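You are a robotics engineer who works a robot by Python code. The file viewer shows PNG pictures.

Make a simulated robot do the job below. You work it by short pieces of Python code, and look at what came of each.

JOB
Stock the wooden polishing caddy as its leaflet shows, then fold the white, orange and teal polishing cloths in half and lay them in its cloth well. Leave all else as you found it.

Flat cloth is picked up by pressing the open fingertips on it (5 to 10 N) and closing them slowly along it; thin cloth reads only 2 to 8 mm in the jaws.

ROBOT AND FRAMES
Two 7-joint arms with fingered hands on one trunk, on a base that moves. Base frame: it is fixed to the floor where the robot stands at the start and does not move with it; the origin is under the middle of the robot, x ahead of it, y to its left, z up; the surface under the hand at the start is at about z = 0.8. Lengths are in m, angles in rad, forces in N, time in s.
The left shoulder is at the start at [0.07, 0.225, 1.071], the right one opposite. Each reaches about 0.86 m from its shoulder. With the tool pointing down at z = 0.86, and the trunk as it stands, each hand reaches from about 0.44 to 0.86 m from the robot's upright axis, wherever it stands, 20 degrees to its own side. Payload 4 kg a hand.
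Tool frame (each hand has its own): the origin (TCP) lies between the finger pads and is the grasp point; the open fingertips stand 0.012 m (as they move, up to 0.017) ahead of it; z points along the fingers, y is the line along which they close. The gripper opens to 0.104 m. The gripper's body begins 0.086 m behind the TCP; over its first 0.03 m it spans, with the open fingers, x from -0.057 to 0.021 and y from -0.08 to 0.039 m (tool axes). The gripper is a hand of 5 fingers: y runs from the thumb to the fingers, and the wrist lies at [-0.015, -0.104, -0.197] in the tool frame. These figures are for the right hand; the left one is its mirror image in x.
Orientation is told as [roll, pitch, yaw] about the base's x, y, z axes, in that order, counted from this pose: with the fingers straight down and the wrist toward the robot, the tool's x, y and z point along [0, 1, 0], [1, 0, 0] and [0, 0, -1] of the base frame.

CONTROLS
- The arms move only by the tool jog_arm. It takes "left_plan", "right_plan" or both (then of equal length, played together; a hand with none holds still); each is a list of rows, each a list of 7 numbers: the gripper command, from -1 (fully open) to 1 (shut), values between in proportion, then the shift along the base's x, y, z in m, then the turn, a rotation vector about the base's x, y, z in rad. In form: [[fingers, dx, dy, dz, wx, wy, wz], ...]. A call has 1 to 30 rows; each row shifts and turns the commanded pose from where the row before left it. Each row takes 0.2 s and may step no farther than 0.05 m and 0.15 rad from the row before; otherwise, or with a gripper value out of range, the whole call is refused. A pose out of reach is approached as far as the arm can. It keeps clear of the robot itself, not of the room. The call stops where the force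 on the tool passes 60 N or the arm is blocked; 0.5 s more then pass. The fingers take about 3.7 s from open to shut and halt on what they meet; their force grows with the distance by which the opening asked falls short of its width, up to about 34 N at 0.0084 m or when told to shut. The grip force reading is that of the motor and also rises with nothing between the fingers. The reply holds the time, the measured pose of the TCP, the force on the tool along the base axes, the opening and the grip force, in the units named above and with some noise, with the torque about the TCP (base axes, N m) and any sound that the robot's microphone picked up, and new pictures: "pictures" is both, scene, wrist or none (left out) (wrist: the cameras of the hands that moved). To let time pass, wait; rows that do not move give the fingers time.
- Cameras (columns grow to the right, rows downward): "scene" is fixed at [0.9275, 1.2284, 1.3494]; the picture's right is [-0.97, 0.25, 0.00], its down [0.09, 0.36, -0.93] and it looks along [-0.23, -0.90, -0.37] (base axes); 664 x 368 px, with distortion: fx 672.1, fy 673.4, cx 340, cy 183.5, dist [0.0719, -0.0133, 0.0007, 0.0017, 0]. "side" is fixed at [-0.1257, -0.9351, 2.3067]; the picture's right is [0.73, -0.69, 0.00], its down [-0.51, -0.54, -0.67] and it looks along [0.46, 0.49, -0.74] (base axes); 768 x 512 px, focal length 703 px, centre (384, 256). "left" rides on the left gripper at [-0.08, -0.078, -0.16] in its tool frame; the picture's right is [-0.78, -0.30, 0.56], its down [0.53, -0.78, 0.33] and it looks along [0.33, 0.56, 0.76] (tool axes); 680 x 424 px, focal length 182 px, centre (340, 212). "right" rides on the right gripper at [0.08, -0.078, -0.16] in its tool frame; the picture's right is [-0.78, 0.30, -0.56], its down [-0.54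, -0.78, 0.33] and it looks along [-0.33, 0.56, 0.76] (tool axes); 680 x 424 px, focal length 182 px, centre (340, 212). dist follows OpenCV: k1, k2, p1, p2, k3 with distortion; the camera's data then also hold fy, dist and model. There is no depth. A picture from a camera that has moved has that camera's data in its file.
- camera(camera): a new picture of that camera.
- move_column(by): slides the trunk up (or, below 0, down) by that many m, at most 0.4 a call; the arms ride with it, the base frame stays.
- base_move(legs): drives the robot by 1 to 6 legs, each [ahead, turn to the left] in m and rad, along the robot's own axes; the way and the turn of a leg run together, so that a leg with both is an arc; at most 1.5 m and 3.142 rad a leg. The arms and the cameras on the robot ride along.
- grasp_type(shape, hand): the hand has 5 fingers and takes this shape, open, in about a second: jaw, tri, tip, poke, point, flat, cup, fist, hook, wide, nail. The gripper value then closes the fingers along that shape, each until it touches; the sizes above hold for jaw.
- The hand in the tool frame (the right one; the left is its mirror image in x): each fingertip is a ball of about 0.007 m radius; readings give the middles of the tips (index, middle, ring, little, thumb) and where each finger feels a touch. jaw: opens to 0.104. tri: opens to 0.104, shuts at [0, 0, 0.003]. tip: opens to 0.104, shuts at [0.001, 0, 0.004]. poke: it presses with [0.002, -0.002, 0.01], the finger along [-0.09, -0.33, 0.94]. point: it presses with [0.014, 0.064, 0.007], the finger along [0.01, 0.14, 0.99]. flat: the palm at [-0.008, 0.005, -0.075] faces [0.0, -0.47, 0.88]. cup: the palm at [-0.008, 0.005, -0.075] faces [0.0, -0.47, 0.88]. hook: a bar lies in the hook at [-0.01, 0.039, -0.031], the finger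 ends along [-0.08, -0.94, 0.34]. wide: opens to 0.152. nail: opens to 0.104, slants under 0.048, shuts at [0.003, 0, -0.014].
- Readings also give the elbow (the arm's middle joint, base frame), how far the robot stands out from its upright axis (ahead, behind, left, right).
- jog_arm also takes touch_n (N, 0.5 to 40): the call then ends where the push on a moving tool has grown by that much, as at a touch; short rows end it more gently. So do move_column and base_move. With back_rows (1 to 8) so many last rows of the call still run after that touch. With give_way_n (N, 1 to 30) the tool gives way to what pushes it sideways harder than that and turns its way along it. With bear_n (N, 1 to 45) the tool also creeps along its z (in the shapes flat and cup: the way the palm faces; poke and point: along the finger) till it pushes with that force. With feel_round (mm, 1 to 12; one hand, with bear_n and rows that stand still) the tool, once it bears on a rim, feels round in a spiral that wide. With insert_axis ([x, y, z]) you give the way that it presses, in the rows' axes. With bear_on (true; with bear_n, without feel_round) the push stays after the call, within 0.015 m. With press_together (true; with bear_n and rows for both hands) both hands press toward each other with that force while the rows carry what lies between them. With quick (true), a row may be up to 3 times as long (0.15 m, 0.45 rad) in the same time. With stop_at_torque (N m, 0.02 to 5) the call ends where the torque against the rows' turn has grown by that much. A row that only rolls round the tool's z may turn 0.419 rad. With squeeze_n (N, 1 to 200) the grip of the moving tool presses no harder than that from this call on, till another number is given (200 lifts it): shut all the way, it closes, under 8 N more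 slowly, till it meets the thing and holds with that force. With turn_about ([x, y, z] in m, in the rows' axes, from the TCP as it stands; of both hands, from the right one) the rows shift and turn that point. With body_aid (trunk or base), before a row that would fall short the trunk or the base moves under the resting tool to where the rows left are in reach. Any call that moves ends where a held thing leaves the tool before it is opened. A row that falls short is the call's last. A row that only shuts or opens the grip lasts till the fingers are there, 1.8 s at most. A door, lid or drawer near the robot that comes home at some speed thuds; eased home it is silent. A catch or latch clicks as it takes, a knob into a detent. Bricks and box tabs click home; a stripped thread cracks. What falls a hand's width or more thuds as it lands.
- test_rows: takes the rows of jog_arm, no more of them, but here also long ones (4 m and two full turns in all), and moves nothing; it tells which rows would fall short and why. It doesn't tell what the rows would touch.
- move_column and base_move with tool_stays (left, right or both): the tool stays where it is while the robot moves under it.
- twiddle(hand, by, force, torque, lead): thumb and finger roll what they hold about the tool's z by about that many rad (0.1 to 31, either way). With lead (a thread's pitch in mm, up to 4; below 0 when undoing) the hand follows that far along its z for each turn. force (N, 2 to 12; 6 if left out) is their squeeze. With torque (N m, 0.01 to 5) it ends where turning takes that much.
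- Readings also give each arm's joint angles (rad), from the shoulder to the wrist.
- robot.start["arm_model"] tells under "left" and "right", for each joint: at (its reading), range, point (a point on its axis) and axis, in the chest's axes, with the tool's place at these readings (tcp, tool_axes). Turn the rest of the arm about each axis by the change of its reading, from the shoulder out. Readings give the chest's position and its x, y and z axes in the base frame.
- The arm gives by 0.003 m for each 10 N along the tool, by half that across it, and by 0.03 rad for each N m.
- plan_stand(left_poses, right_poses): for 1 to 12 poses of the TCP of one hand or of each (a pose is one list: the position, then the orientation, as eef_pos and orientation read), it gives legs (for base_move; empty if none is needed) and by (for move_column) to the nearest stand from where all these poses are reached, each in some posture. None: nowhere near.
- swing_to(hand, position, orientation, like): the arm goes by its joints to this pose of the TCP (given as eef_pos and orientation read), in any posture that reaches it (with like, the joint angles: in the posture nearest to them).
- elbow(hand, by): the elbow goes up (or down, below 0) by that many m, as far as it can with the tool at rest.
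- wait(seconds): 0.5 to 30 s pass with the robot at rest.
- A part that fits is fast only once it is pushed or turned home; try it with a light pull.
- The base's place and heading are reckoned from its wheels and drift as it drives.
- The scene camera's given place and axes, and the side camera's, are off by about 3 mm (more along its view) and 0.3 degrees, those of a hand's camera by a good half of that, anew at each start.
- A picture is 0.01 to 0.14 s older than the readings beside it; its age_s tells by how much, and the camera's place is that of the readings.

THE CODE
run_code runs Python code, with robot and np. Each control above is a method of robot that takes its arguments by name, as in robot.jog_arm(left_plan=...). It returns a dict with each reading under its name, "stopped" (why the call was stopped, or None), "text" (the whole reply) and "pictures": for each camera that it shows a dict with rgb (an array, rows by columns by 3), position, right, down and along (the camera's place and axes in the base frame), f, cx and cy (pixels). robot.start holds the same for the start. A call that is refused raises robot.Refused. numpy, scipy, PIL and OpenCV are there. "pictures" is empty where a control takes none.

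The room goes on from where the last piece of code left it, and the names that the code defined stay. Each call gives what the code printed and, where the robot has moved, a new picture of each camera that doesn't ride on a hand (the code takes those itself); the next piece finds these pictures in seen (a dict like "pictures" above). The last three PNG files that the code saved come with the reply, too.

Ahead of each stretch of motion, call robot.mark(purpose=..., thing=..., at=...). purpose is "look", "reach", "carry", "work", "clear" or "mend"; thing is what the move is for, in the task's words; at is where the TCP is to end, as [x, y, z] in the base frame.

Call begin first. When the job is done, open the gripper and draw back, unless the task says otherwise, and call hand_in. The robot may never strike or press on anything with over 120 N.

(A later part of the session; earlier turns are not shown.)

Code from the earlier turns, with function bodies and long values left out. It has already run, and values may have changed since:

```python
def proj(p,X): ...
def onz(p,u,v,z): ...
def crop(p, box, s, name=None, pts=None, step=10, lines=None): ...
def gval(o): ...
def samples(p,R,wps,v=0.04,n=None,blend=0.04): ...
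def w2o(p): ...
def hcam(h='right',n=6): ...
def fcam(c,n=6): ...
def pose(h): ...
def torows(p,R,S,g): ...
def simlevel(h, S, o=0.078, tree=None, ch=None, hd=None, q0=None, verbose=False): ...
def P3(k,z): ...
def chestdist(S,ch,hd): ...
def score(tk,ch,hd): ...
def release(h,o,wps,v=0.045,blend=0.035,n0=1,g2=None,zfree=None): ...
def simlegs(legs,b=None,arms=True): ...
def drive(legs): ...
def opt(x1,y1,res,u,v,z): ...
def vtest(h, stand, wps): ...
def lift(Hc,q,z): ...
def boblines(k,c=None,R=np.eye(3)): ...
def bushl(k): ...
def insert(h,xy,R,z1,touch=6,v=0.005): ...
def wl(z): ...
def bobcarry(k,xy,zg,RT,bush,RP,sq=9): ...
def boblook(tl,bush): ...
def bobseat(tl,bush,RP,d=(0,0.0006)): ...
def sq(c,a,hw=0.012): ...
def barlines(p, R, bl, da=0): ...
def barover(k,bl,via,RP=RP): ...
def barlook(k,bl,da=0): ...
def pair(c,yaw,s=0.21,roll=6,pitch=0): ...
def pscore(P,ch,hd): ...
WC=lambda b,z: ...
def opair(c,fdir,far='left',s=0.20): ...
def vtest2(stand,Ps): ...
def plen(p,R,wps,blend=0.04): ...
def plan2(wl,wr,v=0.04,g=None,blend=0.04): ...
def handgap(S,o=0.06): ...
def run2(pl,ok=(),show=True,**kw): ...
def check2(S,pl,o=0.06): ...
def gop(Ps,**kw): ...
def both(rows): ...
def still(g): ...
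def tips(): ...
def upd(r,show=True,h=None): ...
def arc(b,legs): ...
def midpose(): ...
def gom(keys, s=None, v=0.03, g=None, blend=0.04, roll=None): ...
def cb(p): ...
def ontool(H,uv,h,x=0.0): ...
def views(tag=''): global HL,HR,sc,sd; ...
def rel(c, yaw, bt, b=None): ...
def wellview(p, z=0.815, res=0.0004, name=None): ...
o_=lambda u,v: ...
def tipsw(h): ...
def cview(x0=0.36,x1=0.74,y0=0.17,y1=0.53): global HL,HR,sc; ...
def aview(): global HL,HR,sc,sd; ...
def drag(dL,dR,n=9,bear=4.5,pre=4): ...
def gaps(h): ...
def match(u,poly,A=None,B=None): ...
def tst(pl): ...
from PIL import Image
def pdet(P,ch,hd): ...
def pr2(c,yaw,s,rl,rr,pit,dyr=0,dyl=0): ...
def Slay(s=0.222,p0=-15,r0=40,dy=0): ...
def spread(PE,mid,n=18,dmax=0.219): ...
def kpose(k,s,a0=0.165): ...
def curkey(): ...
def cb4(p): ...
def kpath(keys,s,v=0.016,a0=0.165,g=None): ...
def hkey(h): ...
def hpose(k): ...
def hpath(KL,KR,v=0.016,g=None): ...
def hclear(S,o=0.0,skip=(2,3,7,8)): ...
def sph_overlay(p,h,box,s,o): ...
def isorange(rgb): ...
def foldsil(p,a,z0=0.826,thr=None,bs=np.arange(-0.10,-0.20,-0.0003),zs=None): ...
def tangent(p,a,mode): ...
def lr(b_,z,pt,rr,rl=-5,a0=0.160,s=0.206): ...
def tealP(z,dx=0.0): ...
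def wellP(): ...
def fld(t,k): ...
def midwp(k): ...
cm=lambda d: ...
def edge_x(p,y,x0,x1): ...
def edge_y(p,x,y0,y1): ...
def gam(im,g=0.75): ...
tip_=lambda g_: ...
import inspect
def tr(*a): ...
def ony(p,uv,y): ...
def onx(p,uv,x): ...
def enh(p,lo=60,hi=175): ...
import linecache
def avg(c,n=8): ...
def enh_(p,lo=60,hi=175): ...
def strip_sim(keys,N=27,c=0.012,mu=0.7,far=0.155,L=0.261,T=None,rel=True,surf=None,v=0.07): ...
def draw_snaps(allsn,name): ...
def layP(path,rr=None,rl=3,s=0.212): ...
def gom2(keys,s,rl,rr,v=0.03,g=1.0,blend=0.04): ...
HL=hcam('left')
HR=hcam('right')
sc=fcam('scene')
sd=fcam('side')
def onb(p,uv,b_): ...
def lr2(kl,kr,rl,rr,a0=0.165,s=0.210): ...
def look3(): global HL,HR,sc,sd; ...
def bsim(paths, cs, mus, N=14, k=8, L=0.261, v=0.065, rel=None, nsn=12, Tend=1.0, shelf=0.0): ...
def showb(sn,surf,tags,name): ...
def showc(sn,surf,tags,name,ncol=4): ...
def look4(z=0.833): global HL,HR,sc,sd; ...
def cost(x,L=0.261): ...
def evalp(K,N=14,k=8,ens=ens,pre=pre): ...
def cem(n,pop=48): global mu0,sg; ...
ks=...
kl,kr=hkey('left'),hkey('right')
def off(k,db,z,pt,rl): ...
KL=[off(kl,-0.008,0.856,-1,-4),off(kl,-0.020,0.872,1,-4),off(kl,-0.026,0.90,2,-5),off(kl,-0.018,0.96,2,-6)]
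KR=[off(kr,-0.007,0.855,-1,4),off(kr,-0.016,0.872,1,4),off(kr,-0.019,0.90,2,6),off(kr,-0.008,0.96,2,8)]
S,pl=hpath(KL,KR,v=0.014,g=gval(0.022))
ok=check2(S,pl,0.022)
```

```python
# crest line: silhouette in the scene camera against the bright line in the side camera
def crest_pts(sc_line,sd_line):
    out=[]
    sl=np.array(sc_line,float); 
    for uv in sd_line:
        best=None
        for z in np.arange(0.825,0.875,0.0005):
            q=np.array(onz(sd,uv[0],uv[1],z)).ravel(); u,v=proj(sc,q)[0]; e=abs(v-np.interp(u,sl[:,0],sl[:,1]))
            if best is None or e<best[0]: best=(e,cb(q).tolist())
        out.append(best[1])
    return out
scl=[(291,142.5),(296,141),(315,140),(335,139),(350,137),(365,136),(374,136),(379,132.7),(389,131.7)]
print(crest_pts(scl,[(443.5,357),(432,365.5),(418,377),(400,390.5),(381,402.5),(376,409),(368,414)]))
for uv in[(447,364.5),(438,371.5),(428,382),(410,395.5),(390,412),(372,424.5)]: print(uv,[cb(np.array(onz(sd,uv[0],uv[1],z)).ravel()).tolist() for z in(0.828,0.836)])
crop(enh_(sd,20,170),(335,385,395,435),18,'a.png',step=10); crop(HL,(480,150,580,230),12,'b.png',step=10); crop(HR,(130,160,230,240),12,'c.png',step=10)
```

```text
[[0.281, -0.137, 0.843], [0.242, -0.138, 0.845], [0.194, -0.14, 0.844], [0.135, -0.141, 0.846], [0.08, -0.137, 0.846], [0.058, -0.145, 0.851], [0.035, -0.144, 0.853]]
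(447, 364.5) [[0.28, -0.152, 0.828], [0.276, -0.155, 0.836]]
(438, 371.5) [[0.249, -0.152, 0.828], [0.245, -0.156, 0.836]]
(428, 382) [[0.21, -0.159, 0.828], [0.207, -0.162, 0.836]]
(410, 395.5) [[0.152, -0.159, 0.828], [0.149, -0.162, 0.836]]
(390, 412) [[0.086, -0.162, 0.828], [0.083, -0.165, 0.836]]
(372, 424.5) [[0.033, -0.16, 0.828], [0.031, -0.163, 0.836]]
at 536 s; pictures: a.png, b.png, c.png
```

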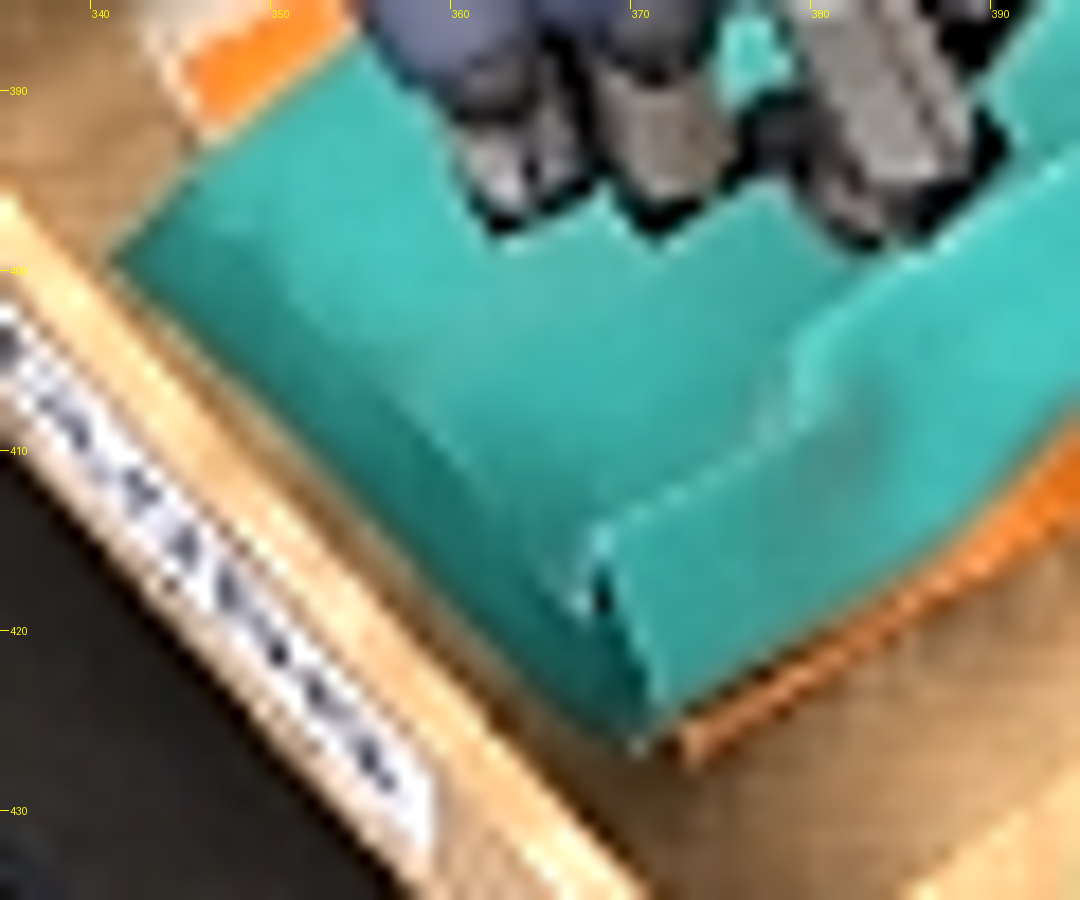

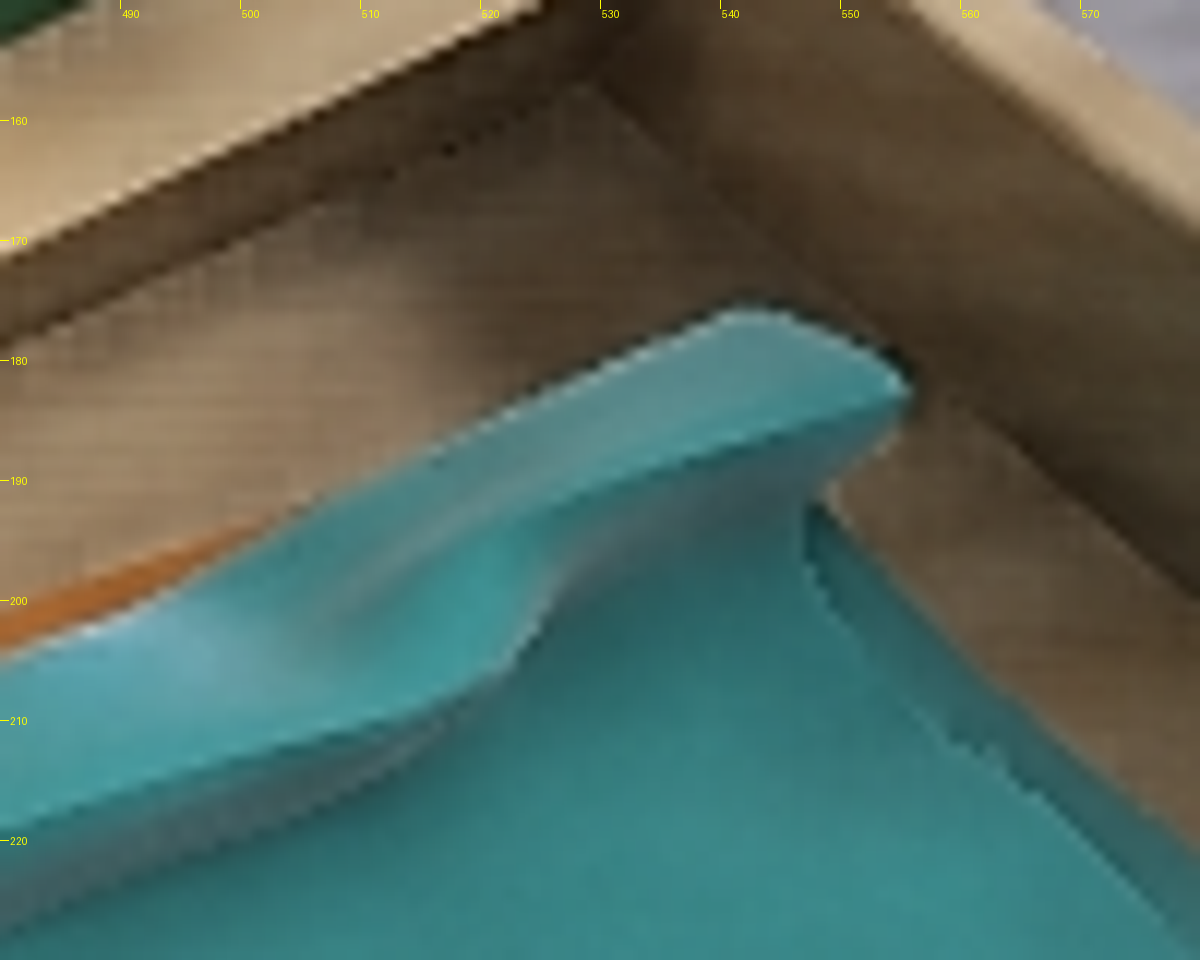

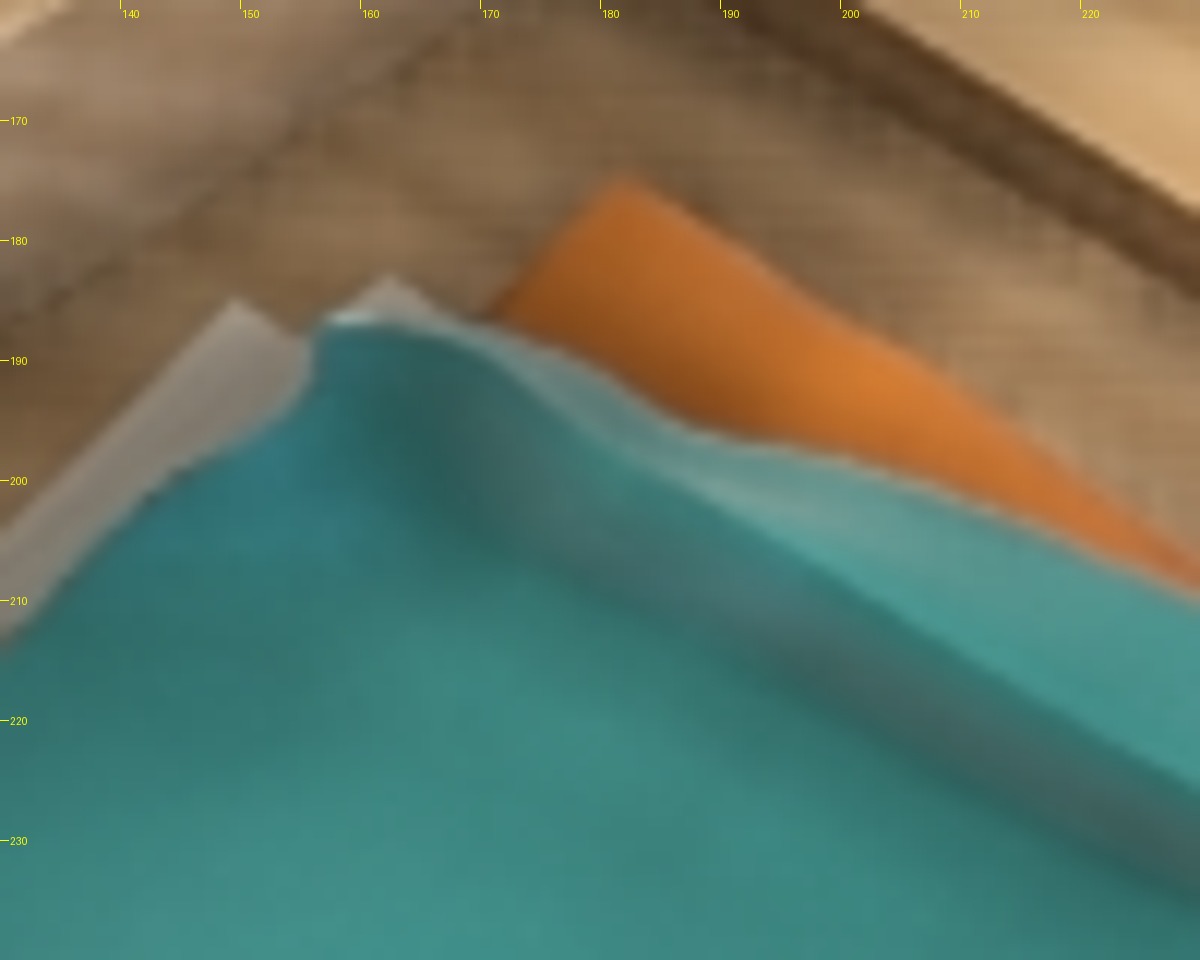

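```python
src=inspect.getsource(bsim).replace("def bsim(paths,cs,mus,","def bsim3(paths,cs,mus,x0,")
src=src.replace("    vel=np.zeros_like(x);","    x=np.array(x0,float); vel=np.zeros_like(x);").replace("hold=(not rel) or t<Tm+0.15","hold=False")
src=src.replace("        vel+=F/m*dt\n","""        cB=H[:,:2,it//10]+(H[:,:2,it//10+1]-H[:,:2,it//10])*(it%10)/10; vB=(H[:,:2,it//10+1]-H[:,:2,it//10])/(10*dt)
        r=cB[:,None]-x[:,:-1]; a=np.clip((r*u).sum(2)/ln,0,1)[...,None]; w=e*a-r; ds=np.hypot(w[...,0],w[...,1]); nn=w/ds[...,None]
        vr=vel[:,:-1]*(1-a)+vel[:,1:]*a-vB[:,None]; f=(ds<0.0095)*np.maximum(kc*0.5*(0.0095-ds)-(vr*nn).sum(2)*m*200,0); tg_=np.stack([-nn[...,1],nn[...,0]],2)
        ff=nn*f[...,None]-tg_*np.clip((vr*tg_).sum(2)*m/dt*0.3,-f,f)[...,None]; F[:,:-1]+=ff*(1-a); F[:,1:]+=ff*a
        vel+=F/m*dt
""")
exec(src)
from scipy.interpolate import interp1d
def resamp(P,N,L=0.261):
    P=np.array(P); d=np.r_[0,np.cumsum(np.linalg.norm(np.diff(P,axis=0),axis=1))]; f=interp1d(d,P,axis=0,fill_value='extrapolate'); ss=np.linspace(0,d[-1]+0.03,3000); Q=f(ss); out=[Q[0]]; l=L/(N-1); j=0
    while len(out)<N:
        j+=np.argmax(np.linalg.norm(Q[j:]-out[-1],axis=1)>=l); out.append(Q[j])
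    return np.array(out)
mid=[(-0.040,0.8355),(-0.07,0.8255),(-0.13,0.8235),(-0.158,0.8275),(-0.163,0.832),(-0.141,0.847),(-0.131,0.829),(-0.07,0.830),(-0.05,0.837)]
rgt=[(-0.054,0.831),(-0.07,0.8255),(-0.13,0.8235),(-0.160,0.828),(-0.158,0.845),(-0.146,0.853),(-0.139,0.829),(-0.07,0.830),(-0.05,0.837)]
pats={'none':[(-0.1,0.9,0)]*2+[(-0.1,0.91,0)]*2+[(-0.1,0.95,0)],
      'sweep .848':[(-0.122,0.87,0),(-0.124,0.849,0),(-0.15,0.847,0),(-0.172,0.847,0),(-0.174,0.88,0)],
      'diag':[(-0.122,0.87,0),(-0.130,0.857,0),(-0.145,0.845,0),(-0.156,0.842,0),(-0.158,0.88,0)],
      'down':[(-0.140,0.88,0),(-0.140,0.86,0),(-0.141,0.85,0),(-0.143,0.839,0),(-0.143,0.88,0)]}
res=[]
for N,c in[(14,0.015),(17,0.013),(20,0.012)]:
    P_=[];X0=[];tg=[]
    for nm,pp in pats.items():
        for sh,shp in(('mid',mid),('right',rgt)): P_.append(pp); X0.append(resamp(shp,N)); tg.append('N%d %s %s'%(N,nm,sh))
    sn,surf=bsim3(P_,[c]*8,[1.1]*8,X0,N=N,k=7,nsn=4,v=0.04); res+= [(tg[i],[X0[i],sn[-1][i]]) for i in range(8)]
showc([[r_[1][0] for r_ in res],[r_[1][1] for r_ in res]],surf,[r_[0] for r_ in res],'a.png')
```

```text
at 536 s; pictures: a.png
```

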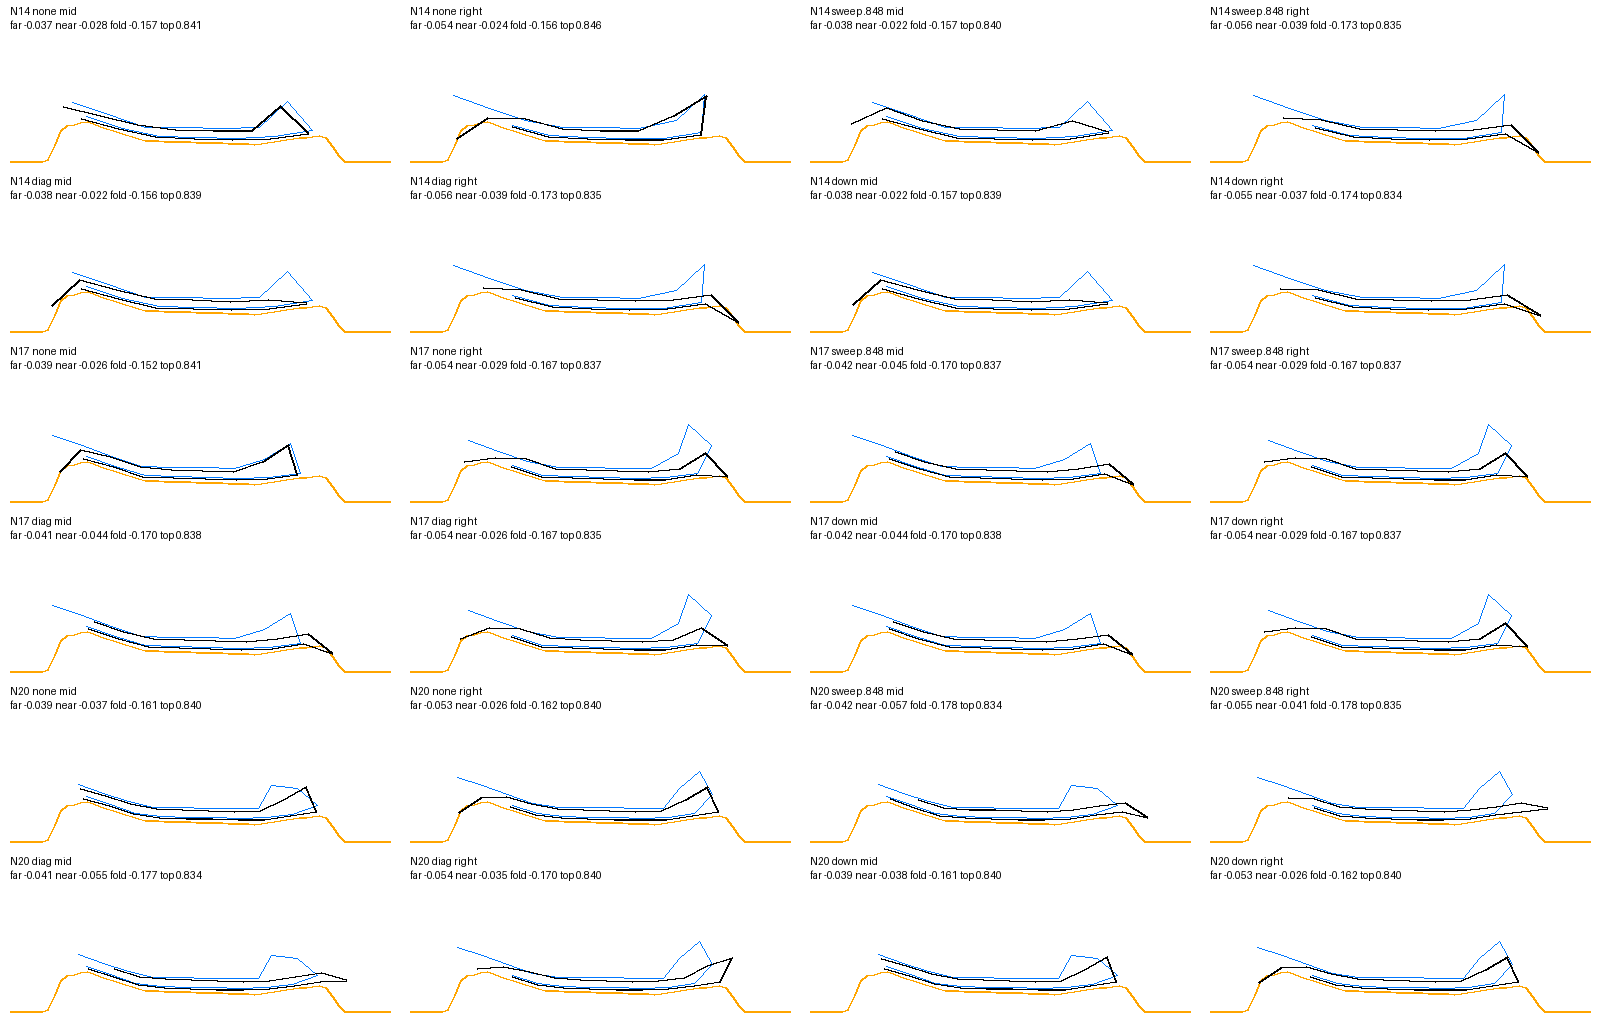

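```python
kl,kr=hkey('left'),hkey('right')
KR=[(0.057,-0.130,0.91,3,6,3),(0.056,-0.125,0.872,2,4,4),(0.056,-0.129,0.856,2,4,4),(0.056,-0.136,0.847,2,4,4)]
S,pl=hpath([tuple(kl)]*4,KR,v=0.016,g=gval(0.022)); ok=check2(S,pl,0.022); hclear({'right':S['right']},0.022); assert ok
p,R=S['right'][-1]; p0,R0_=pose('right'); print([cb(p+R@(R0_.T@(t-p0))).tolist() for t in tipsw('right')])
```

```text
10 rows ['every row is in reach'] gap 0.043
sw -20 hand 0.101 (sph 2,row 0) arm 0.211 (sph 25,row 0) jm 0.86 (j6,row 0) err 0.0000 D 0.49..0.49
sw -20 hand 0.004 (sph 3,row 9) arm 0.160 (sph 27,row 9) jm 0.30 (j2,row 9) err 0.0000 D 0.52..0.55
right (np.float64(0.03), 'sph', np.int64(1), 'row', 9)
[[0.066, -0.154, 0.843], [0.048, -0.155, 0.842], [0.056, -0.116, 0.846]]
at 536 s; pictures: scene, side
```

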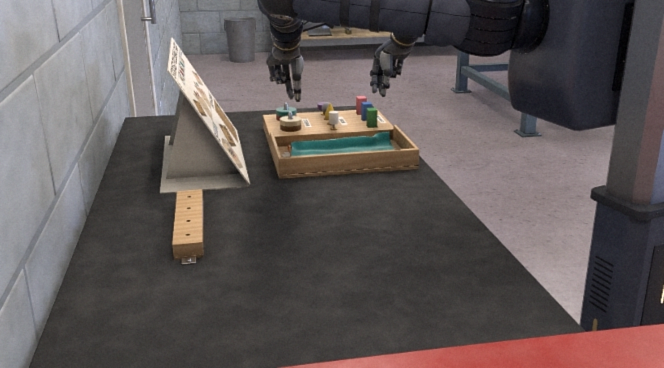

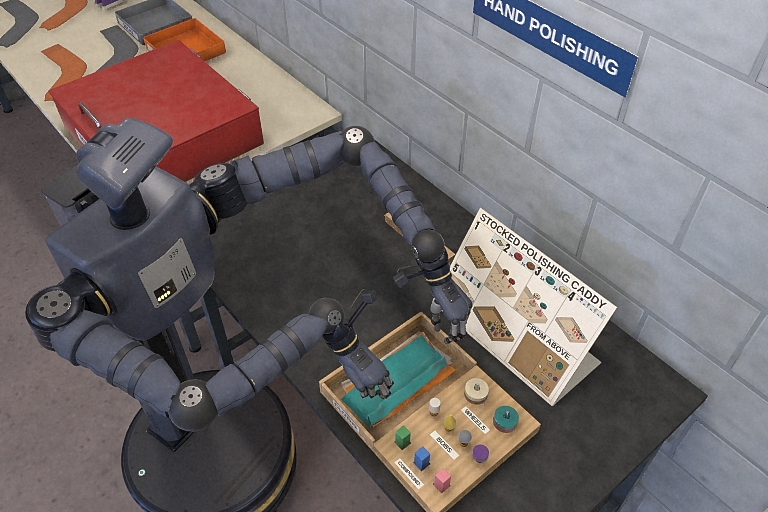

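```python
KR=[(0.057,-0.126,0.91,3,6,3),(0.056,-0.121,0.872,2,4,4),(0.056,-0.126,0.856,2,4,4),(0.056,-0.137,0.847,2,4,4)]
S,pl=hpath([tuple(kl)]*4,KR,v=0.016,g=gval(0.022)); rows=pl['right_plan']
p,R=S['right'][-1]
up=samples(p,R,[hpose((0.056,-0.138,0.875,2,4,4)),hpose((0.057,-0.135,0.96,3,8,2))],0.022)
rows=rows+[still(gval(0.022))]+torows(p,R,up,gval(0.022))
print(len(rows),[l for l in robot.test_rows(right_plan=rows)['text'].split('\n') if 'fingertips' not in l])
robot.mark(purpose="work",thing="teal polishing cloth (press its fold down)",at=[float(v) for v in w2o(p)])
r=upd(robot.jog_arm(right_plan=rows)); look4()
```

```text
18 ['every row is in reach']
left pos [ 0.6366 -0.3293  0.9602] ori [ -5.7   2.1 -89.8] F [-1.4, -1.7, 1.3] open 0.0232 grip 0.0
right pos [ 0.4263 -0.3099  0.9602] ori [  8.    2.1 -90.5] F [0.8, 0.1, 0.3] open 0.021 grip 0.1
t 540.5 stopped: None []
left (array([0.0375, 0.0381]), 0.0, 0.0232) [ 0.268  -0.1408  0.9602  3.6613 -5.6723  2.1199]
right (array([0.039 , 0.0394]), 0.1, 0.021) [ 0.0569 -0.1342  0.9602  2.9164  8.0214  2.1199]
at 540 s; pictures: scene, side, a.png, b.png, c.png
```

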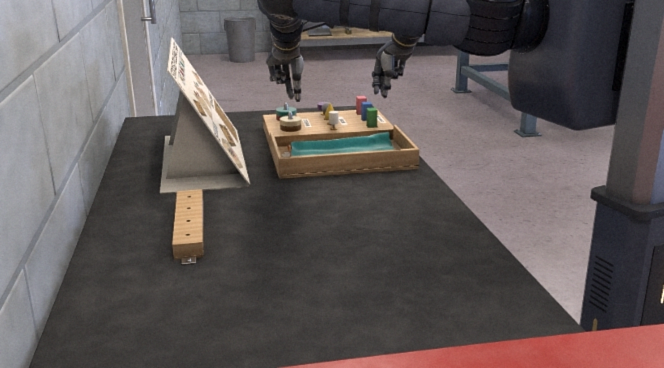

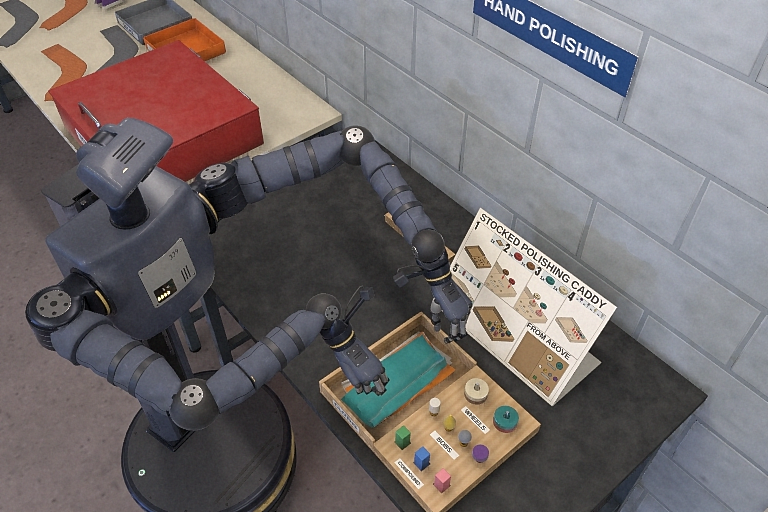

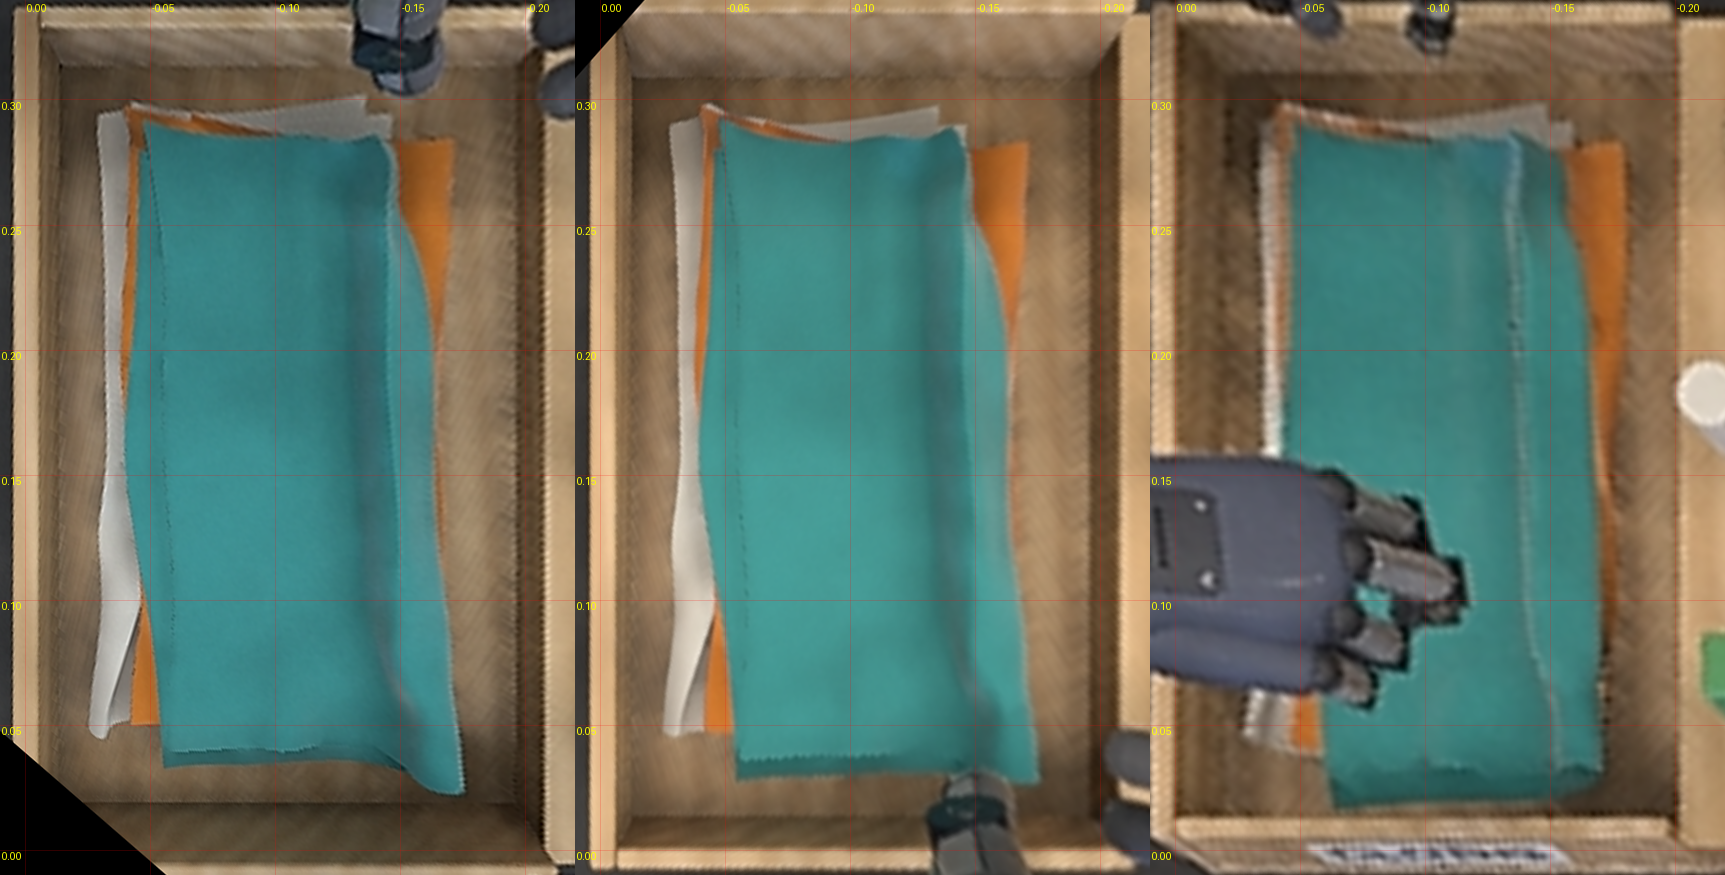

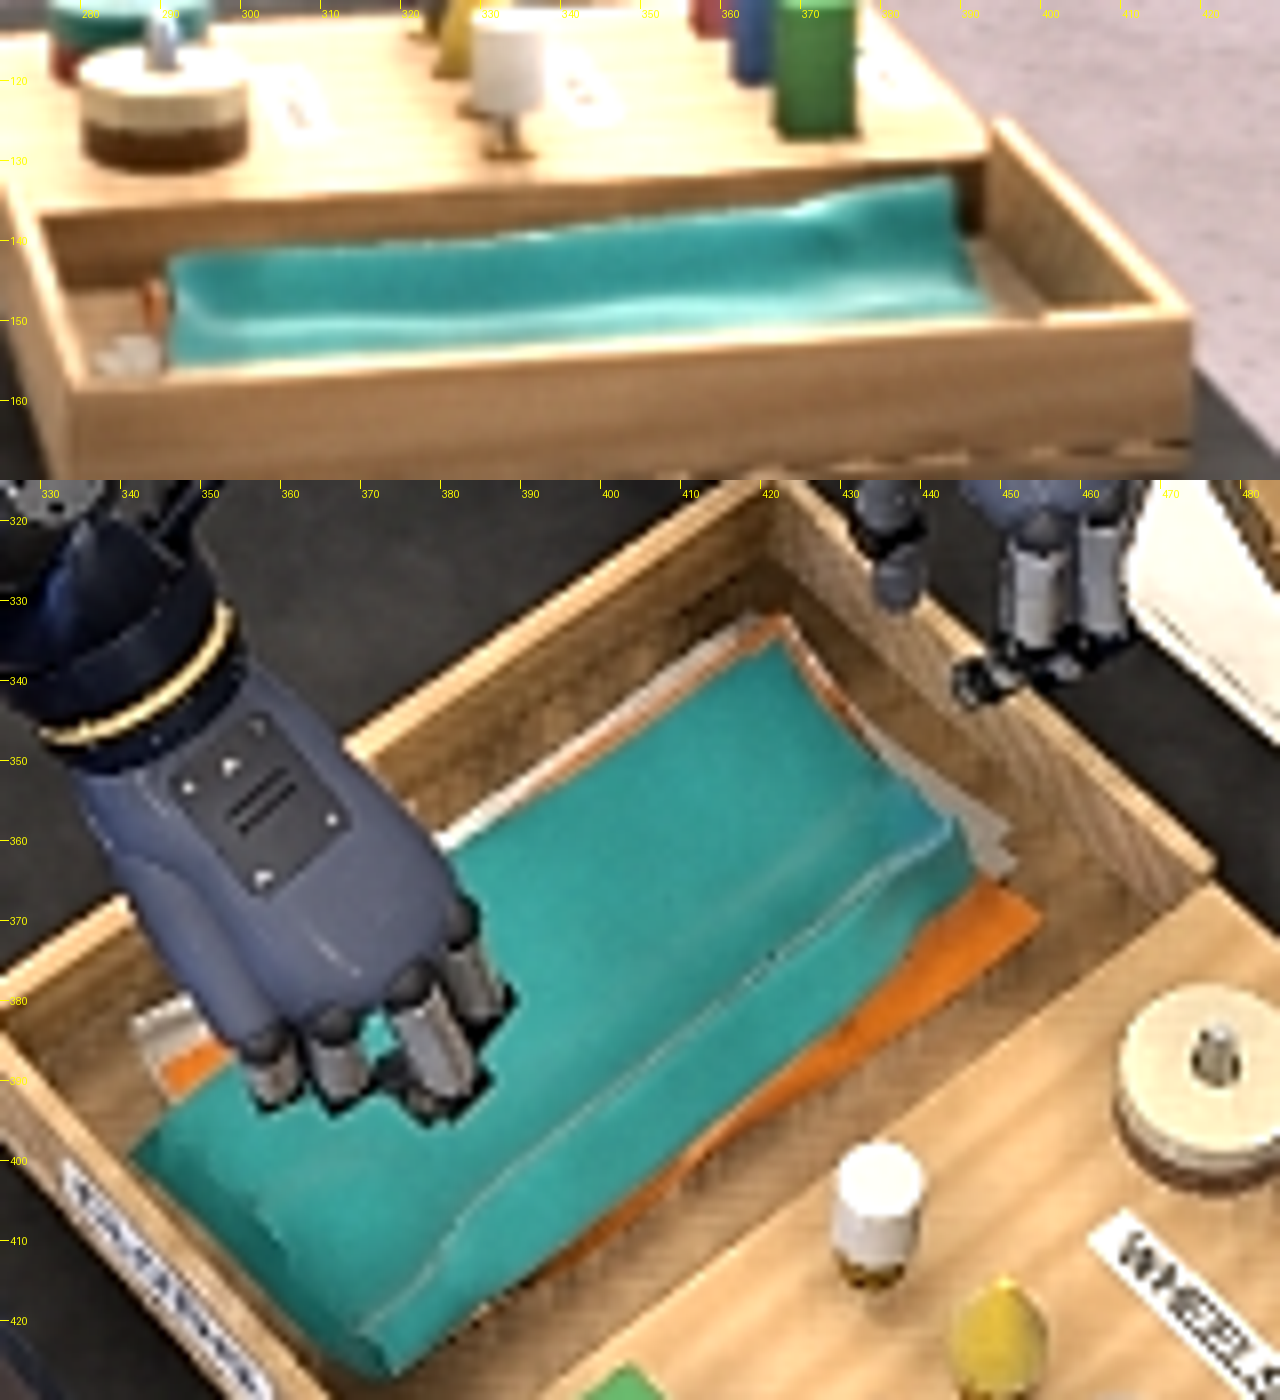

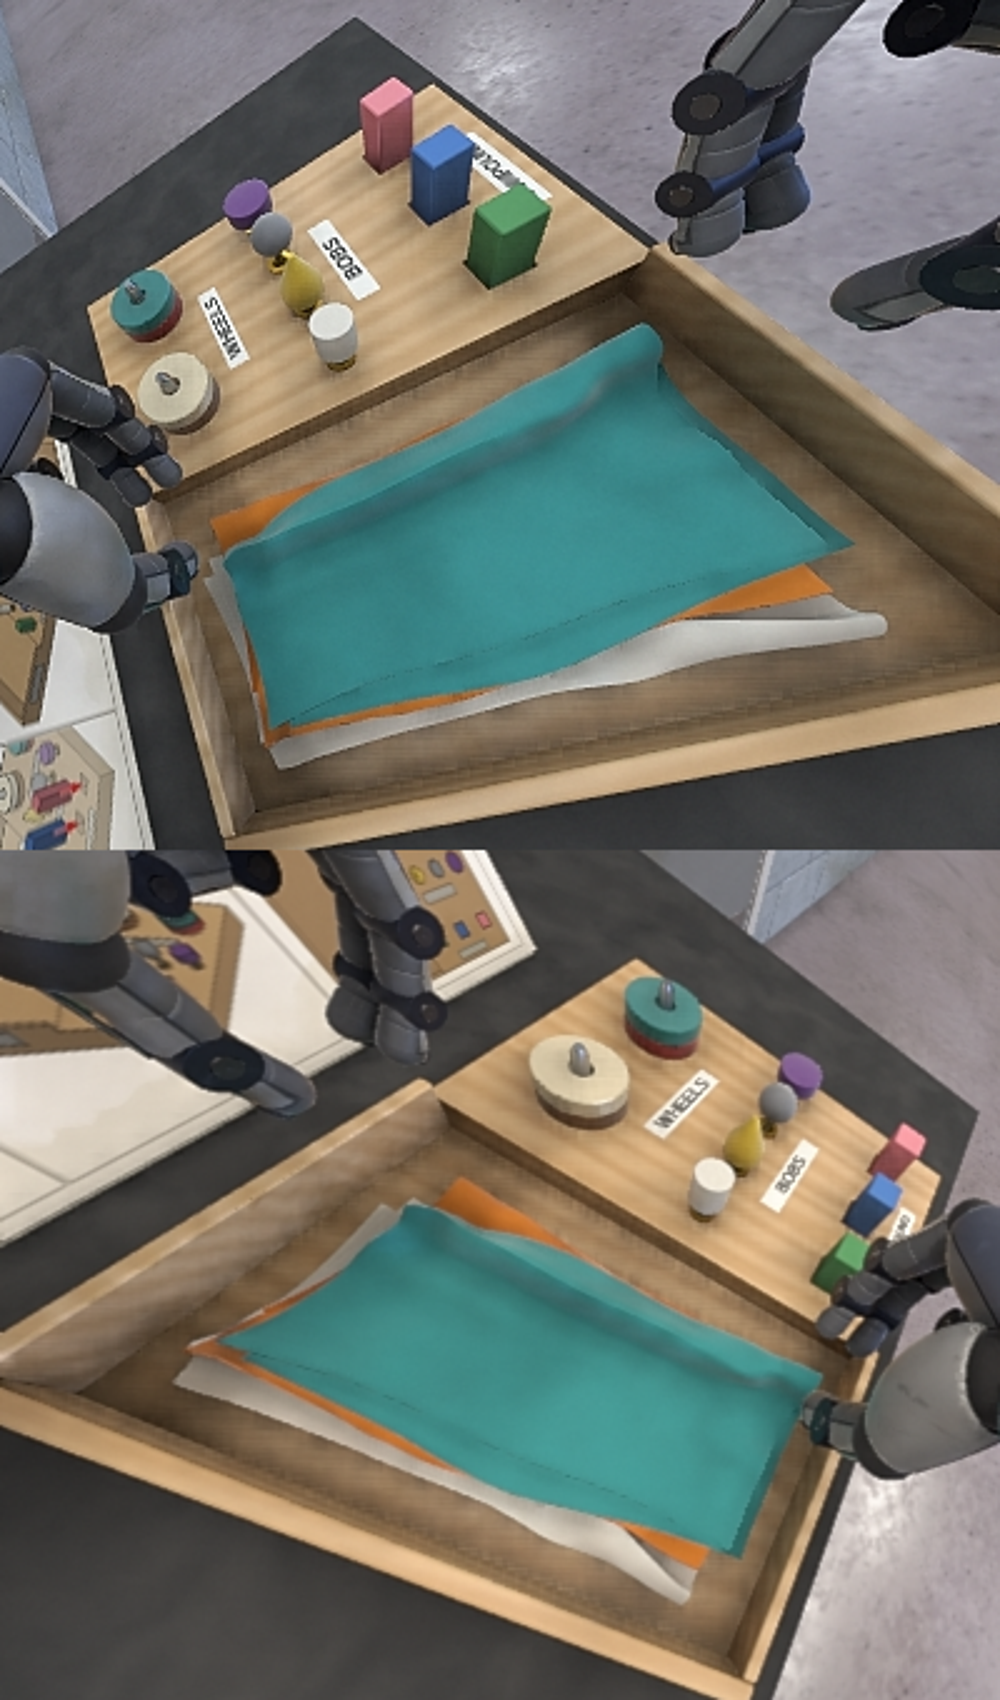

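```python
KL=[(0.268,-0.12,1.0,3,-7,2),(0.268,-0.06,1.035,2,-8,3)]
KR=[(0.035,-0.125,1.0,-2,11,2),(-0.03,-0.10,1.035,-10,14,3)]
S,pl=hpath(KL,KR,v=0.02,g=-1.0); ok=check2(S,pl,0.104); hclear(S,0.104)
print(len(pl['left_plan']))
```

```text
8 rows ['every row is in reach'] gap 0.048
sw -20 hand 0.087 (sph 1,row 0) arm 0.213 (sph 25,row 0) jm 0.72 (j6,row 7) err 0.0000 D 0.44..0.49
sw -20 hand 0.075 (sph 1,row 0) arm 0.265 (sph 27,row 0) jm 0.09 (j6,row 7) err 0.0000 D 0.42..0.51
left (np.float64(0.0866), 'sph', np.int64(1), 'row', 0)
right (np.float64(0.0745), 'sph', np.int64(1), 'row', 0)
8
at 540 s; pictures: scene, side
```

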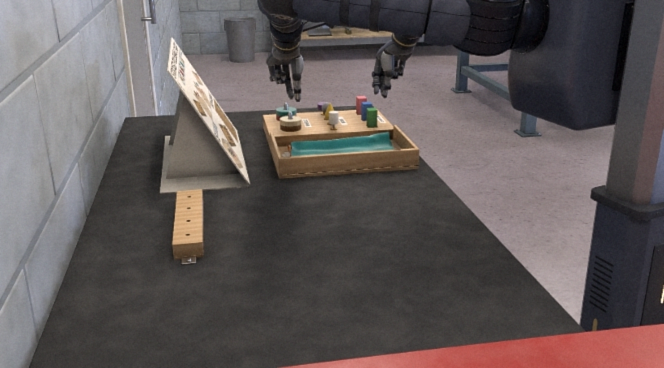

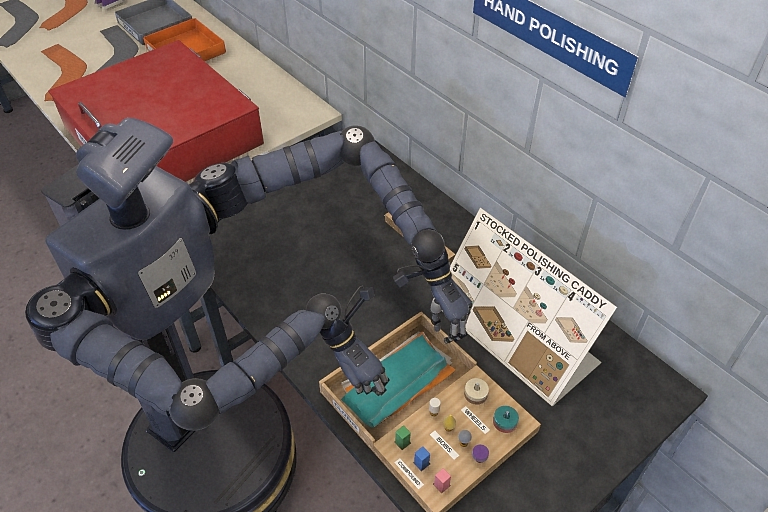

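```python
KR=[(0.035,-0.127,1.0,-2,11,2),(-0.03,-0.115,1.03,-10,15,4)]
S,pl=hpath(KL,KR,v=0.016,g=-1.0); ok=check2(S,pl,0.104); assert ok
for k in pl: pl[k]=pl[k]+[still(-1.0)]
robot.mark(purpose="clear",thing="wooden polishing caddy",at=[float(v) for v in w2o(S['left'][-1][0])])
r=run2(pl)
HL=hcam('left'); HR=hcam('right'); sc=fcam('scene'); sd=fcam('side')
crop(sd,(300,195,630,512),4,'a.png',step=40)
Image.fromarray(np.vstack([HL['rgb'],HR['rgb']])).resize((1360,1696),Image.BICUBIC).save('b.png')
im=Image.new('RGB',(1536,880)); im.paste(Image.fromarray(robot.start['pictures']['side']['rgb']),(0,0)); im.paste(Image.fromarray(sd['rgb']),(768,0)); im.paste(Image.fromarray(robot.start['pictures']['scene']['rgb']),(0,512)); im.paste(Image.fromarray(sc['rgb']),(768,512)); im.save('c.png')
```

```text
10 rows ['every row is in reach'] gap 0.047
sw -20 hand 0.085 (sph 1,row 0) arm 0.213 (sph 25,row 0) jm 0.72 (j6,row 9) err 0.0000 D 0.44..0.49
sw -20 hand 0.073 (sph 1,row 0) arm 0.264 (sph 27,row 0) jm 0.14 (j6,row 9) err 0.0000 D 0.43..0.51
left pos [ 0.6414 -0.2494  1.0349] ori [ -8.4   2.6 -91.2] F [-0.6, -1.1, -0.9] open 0.0976 grip 0.1
right pos [ 0.3401 -0.2861  1.0295] ori [  15.2    3.9 -103.5] F [0.8, 0.9, 0.2] open 0.1012 grip 0.2
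t 542.8 stopped: None []
at 556 s; pictures: scene, side, a.png, b.png, c.png
```

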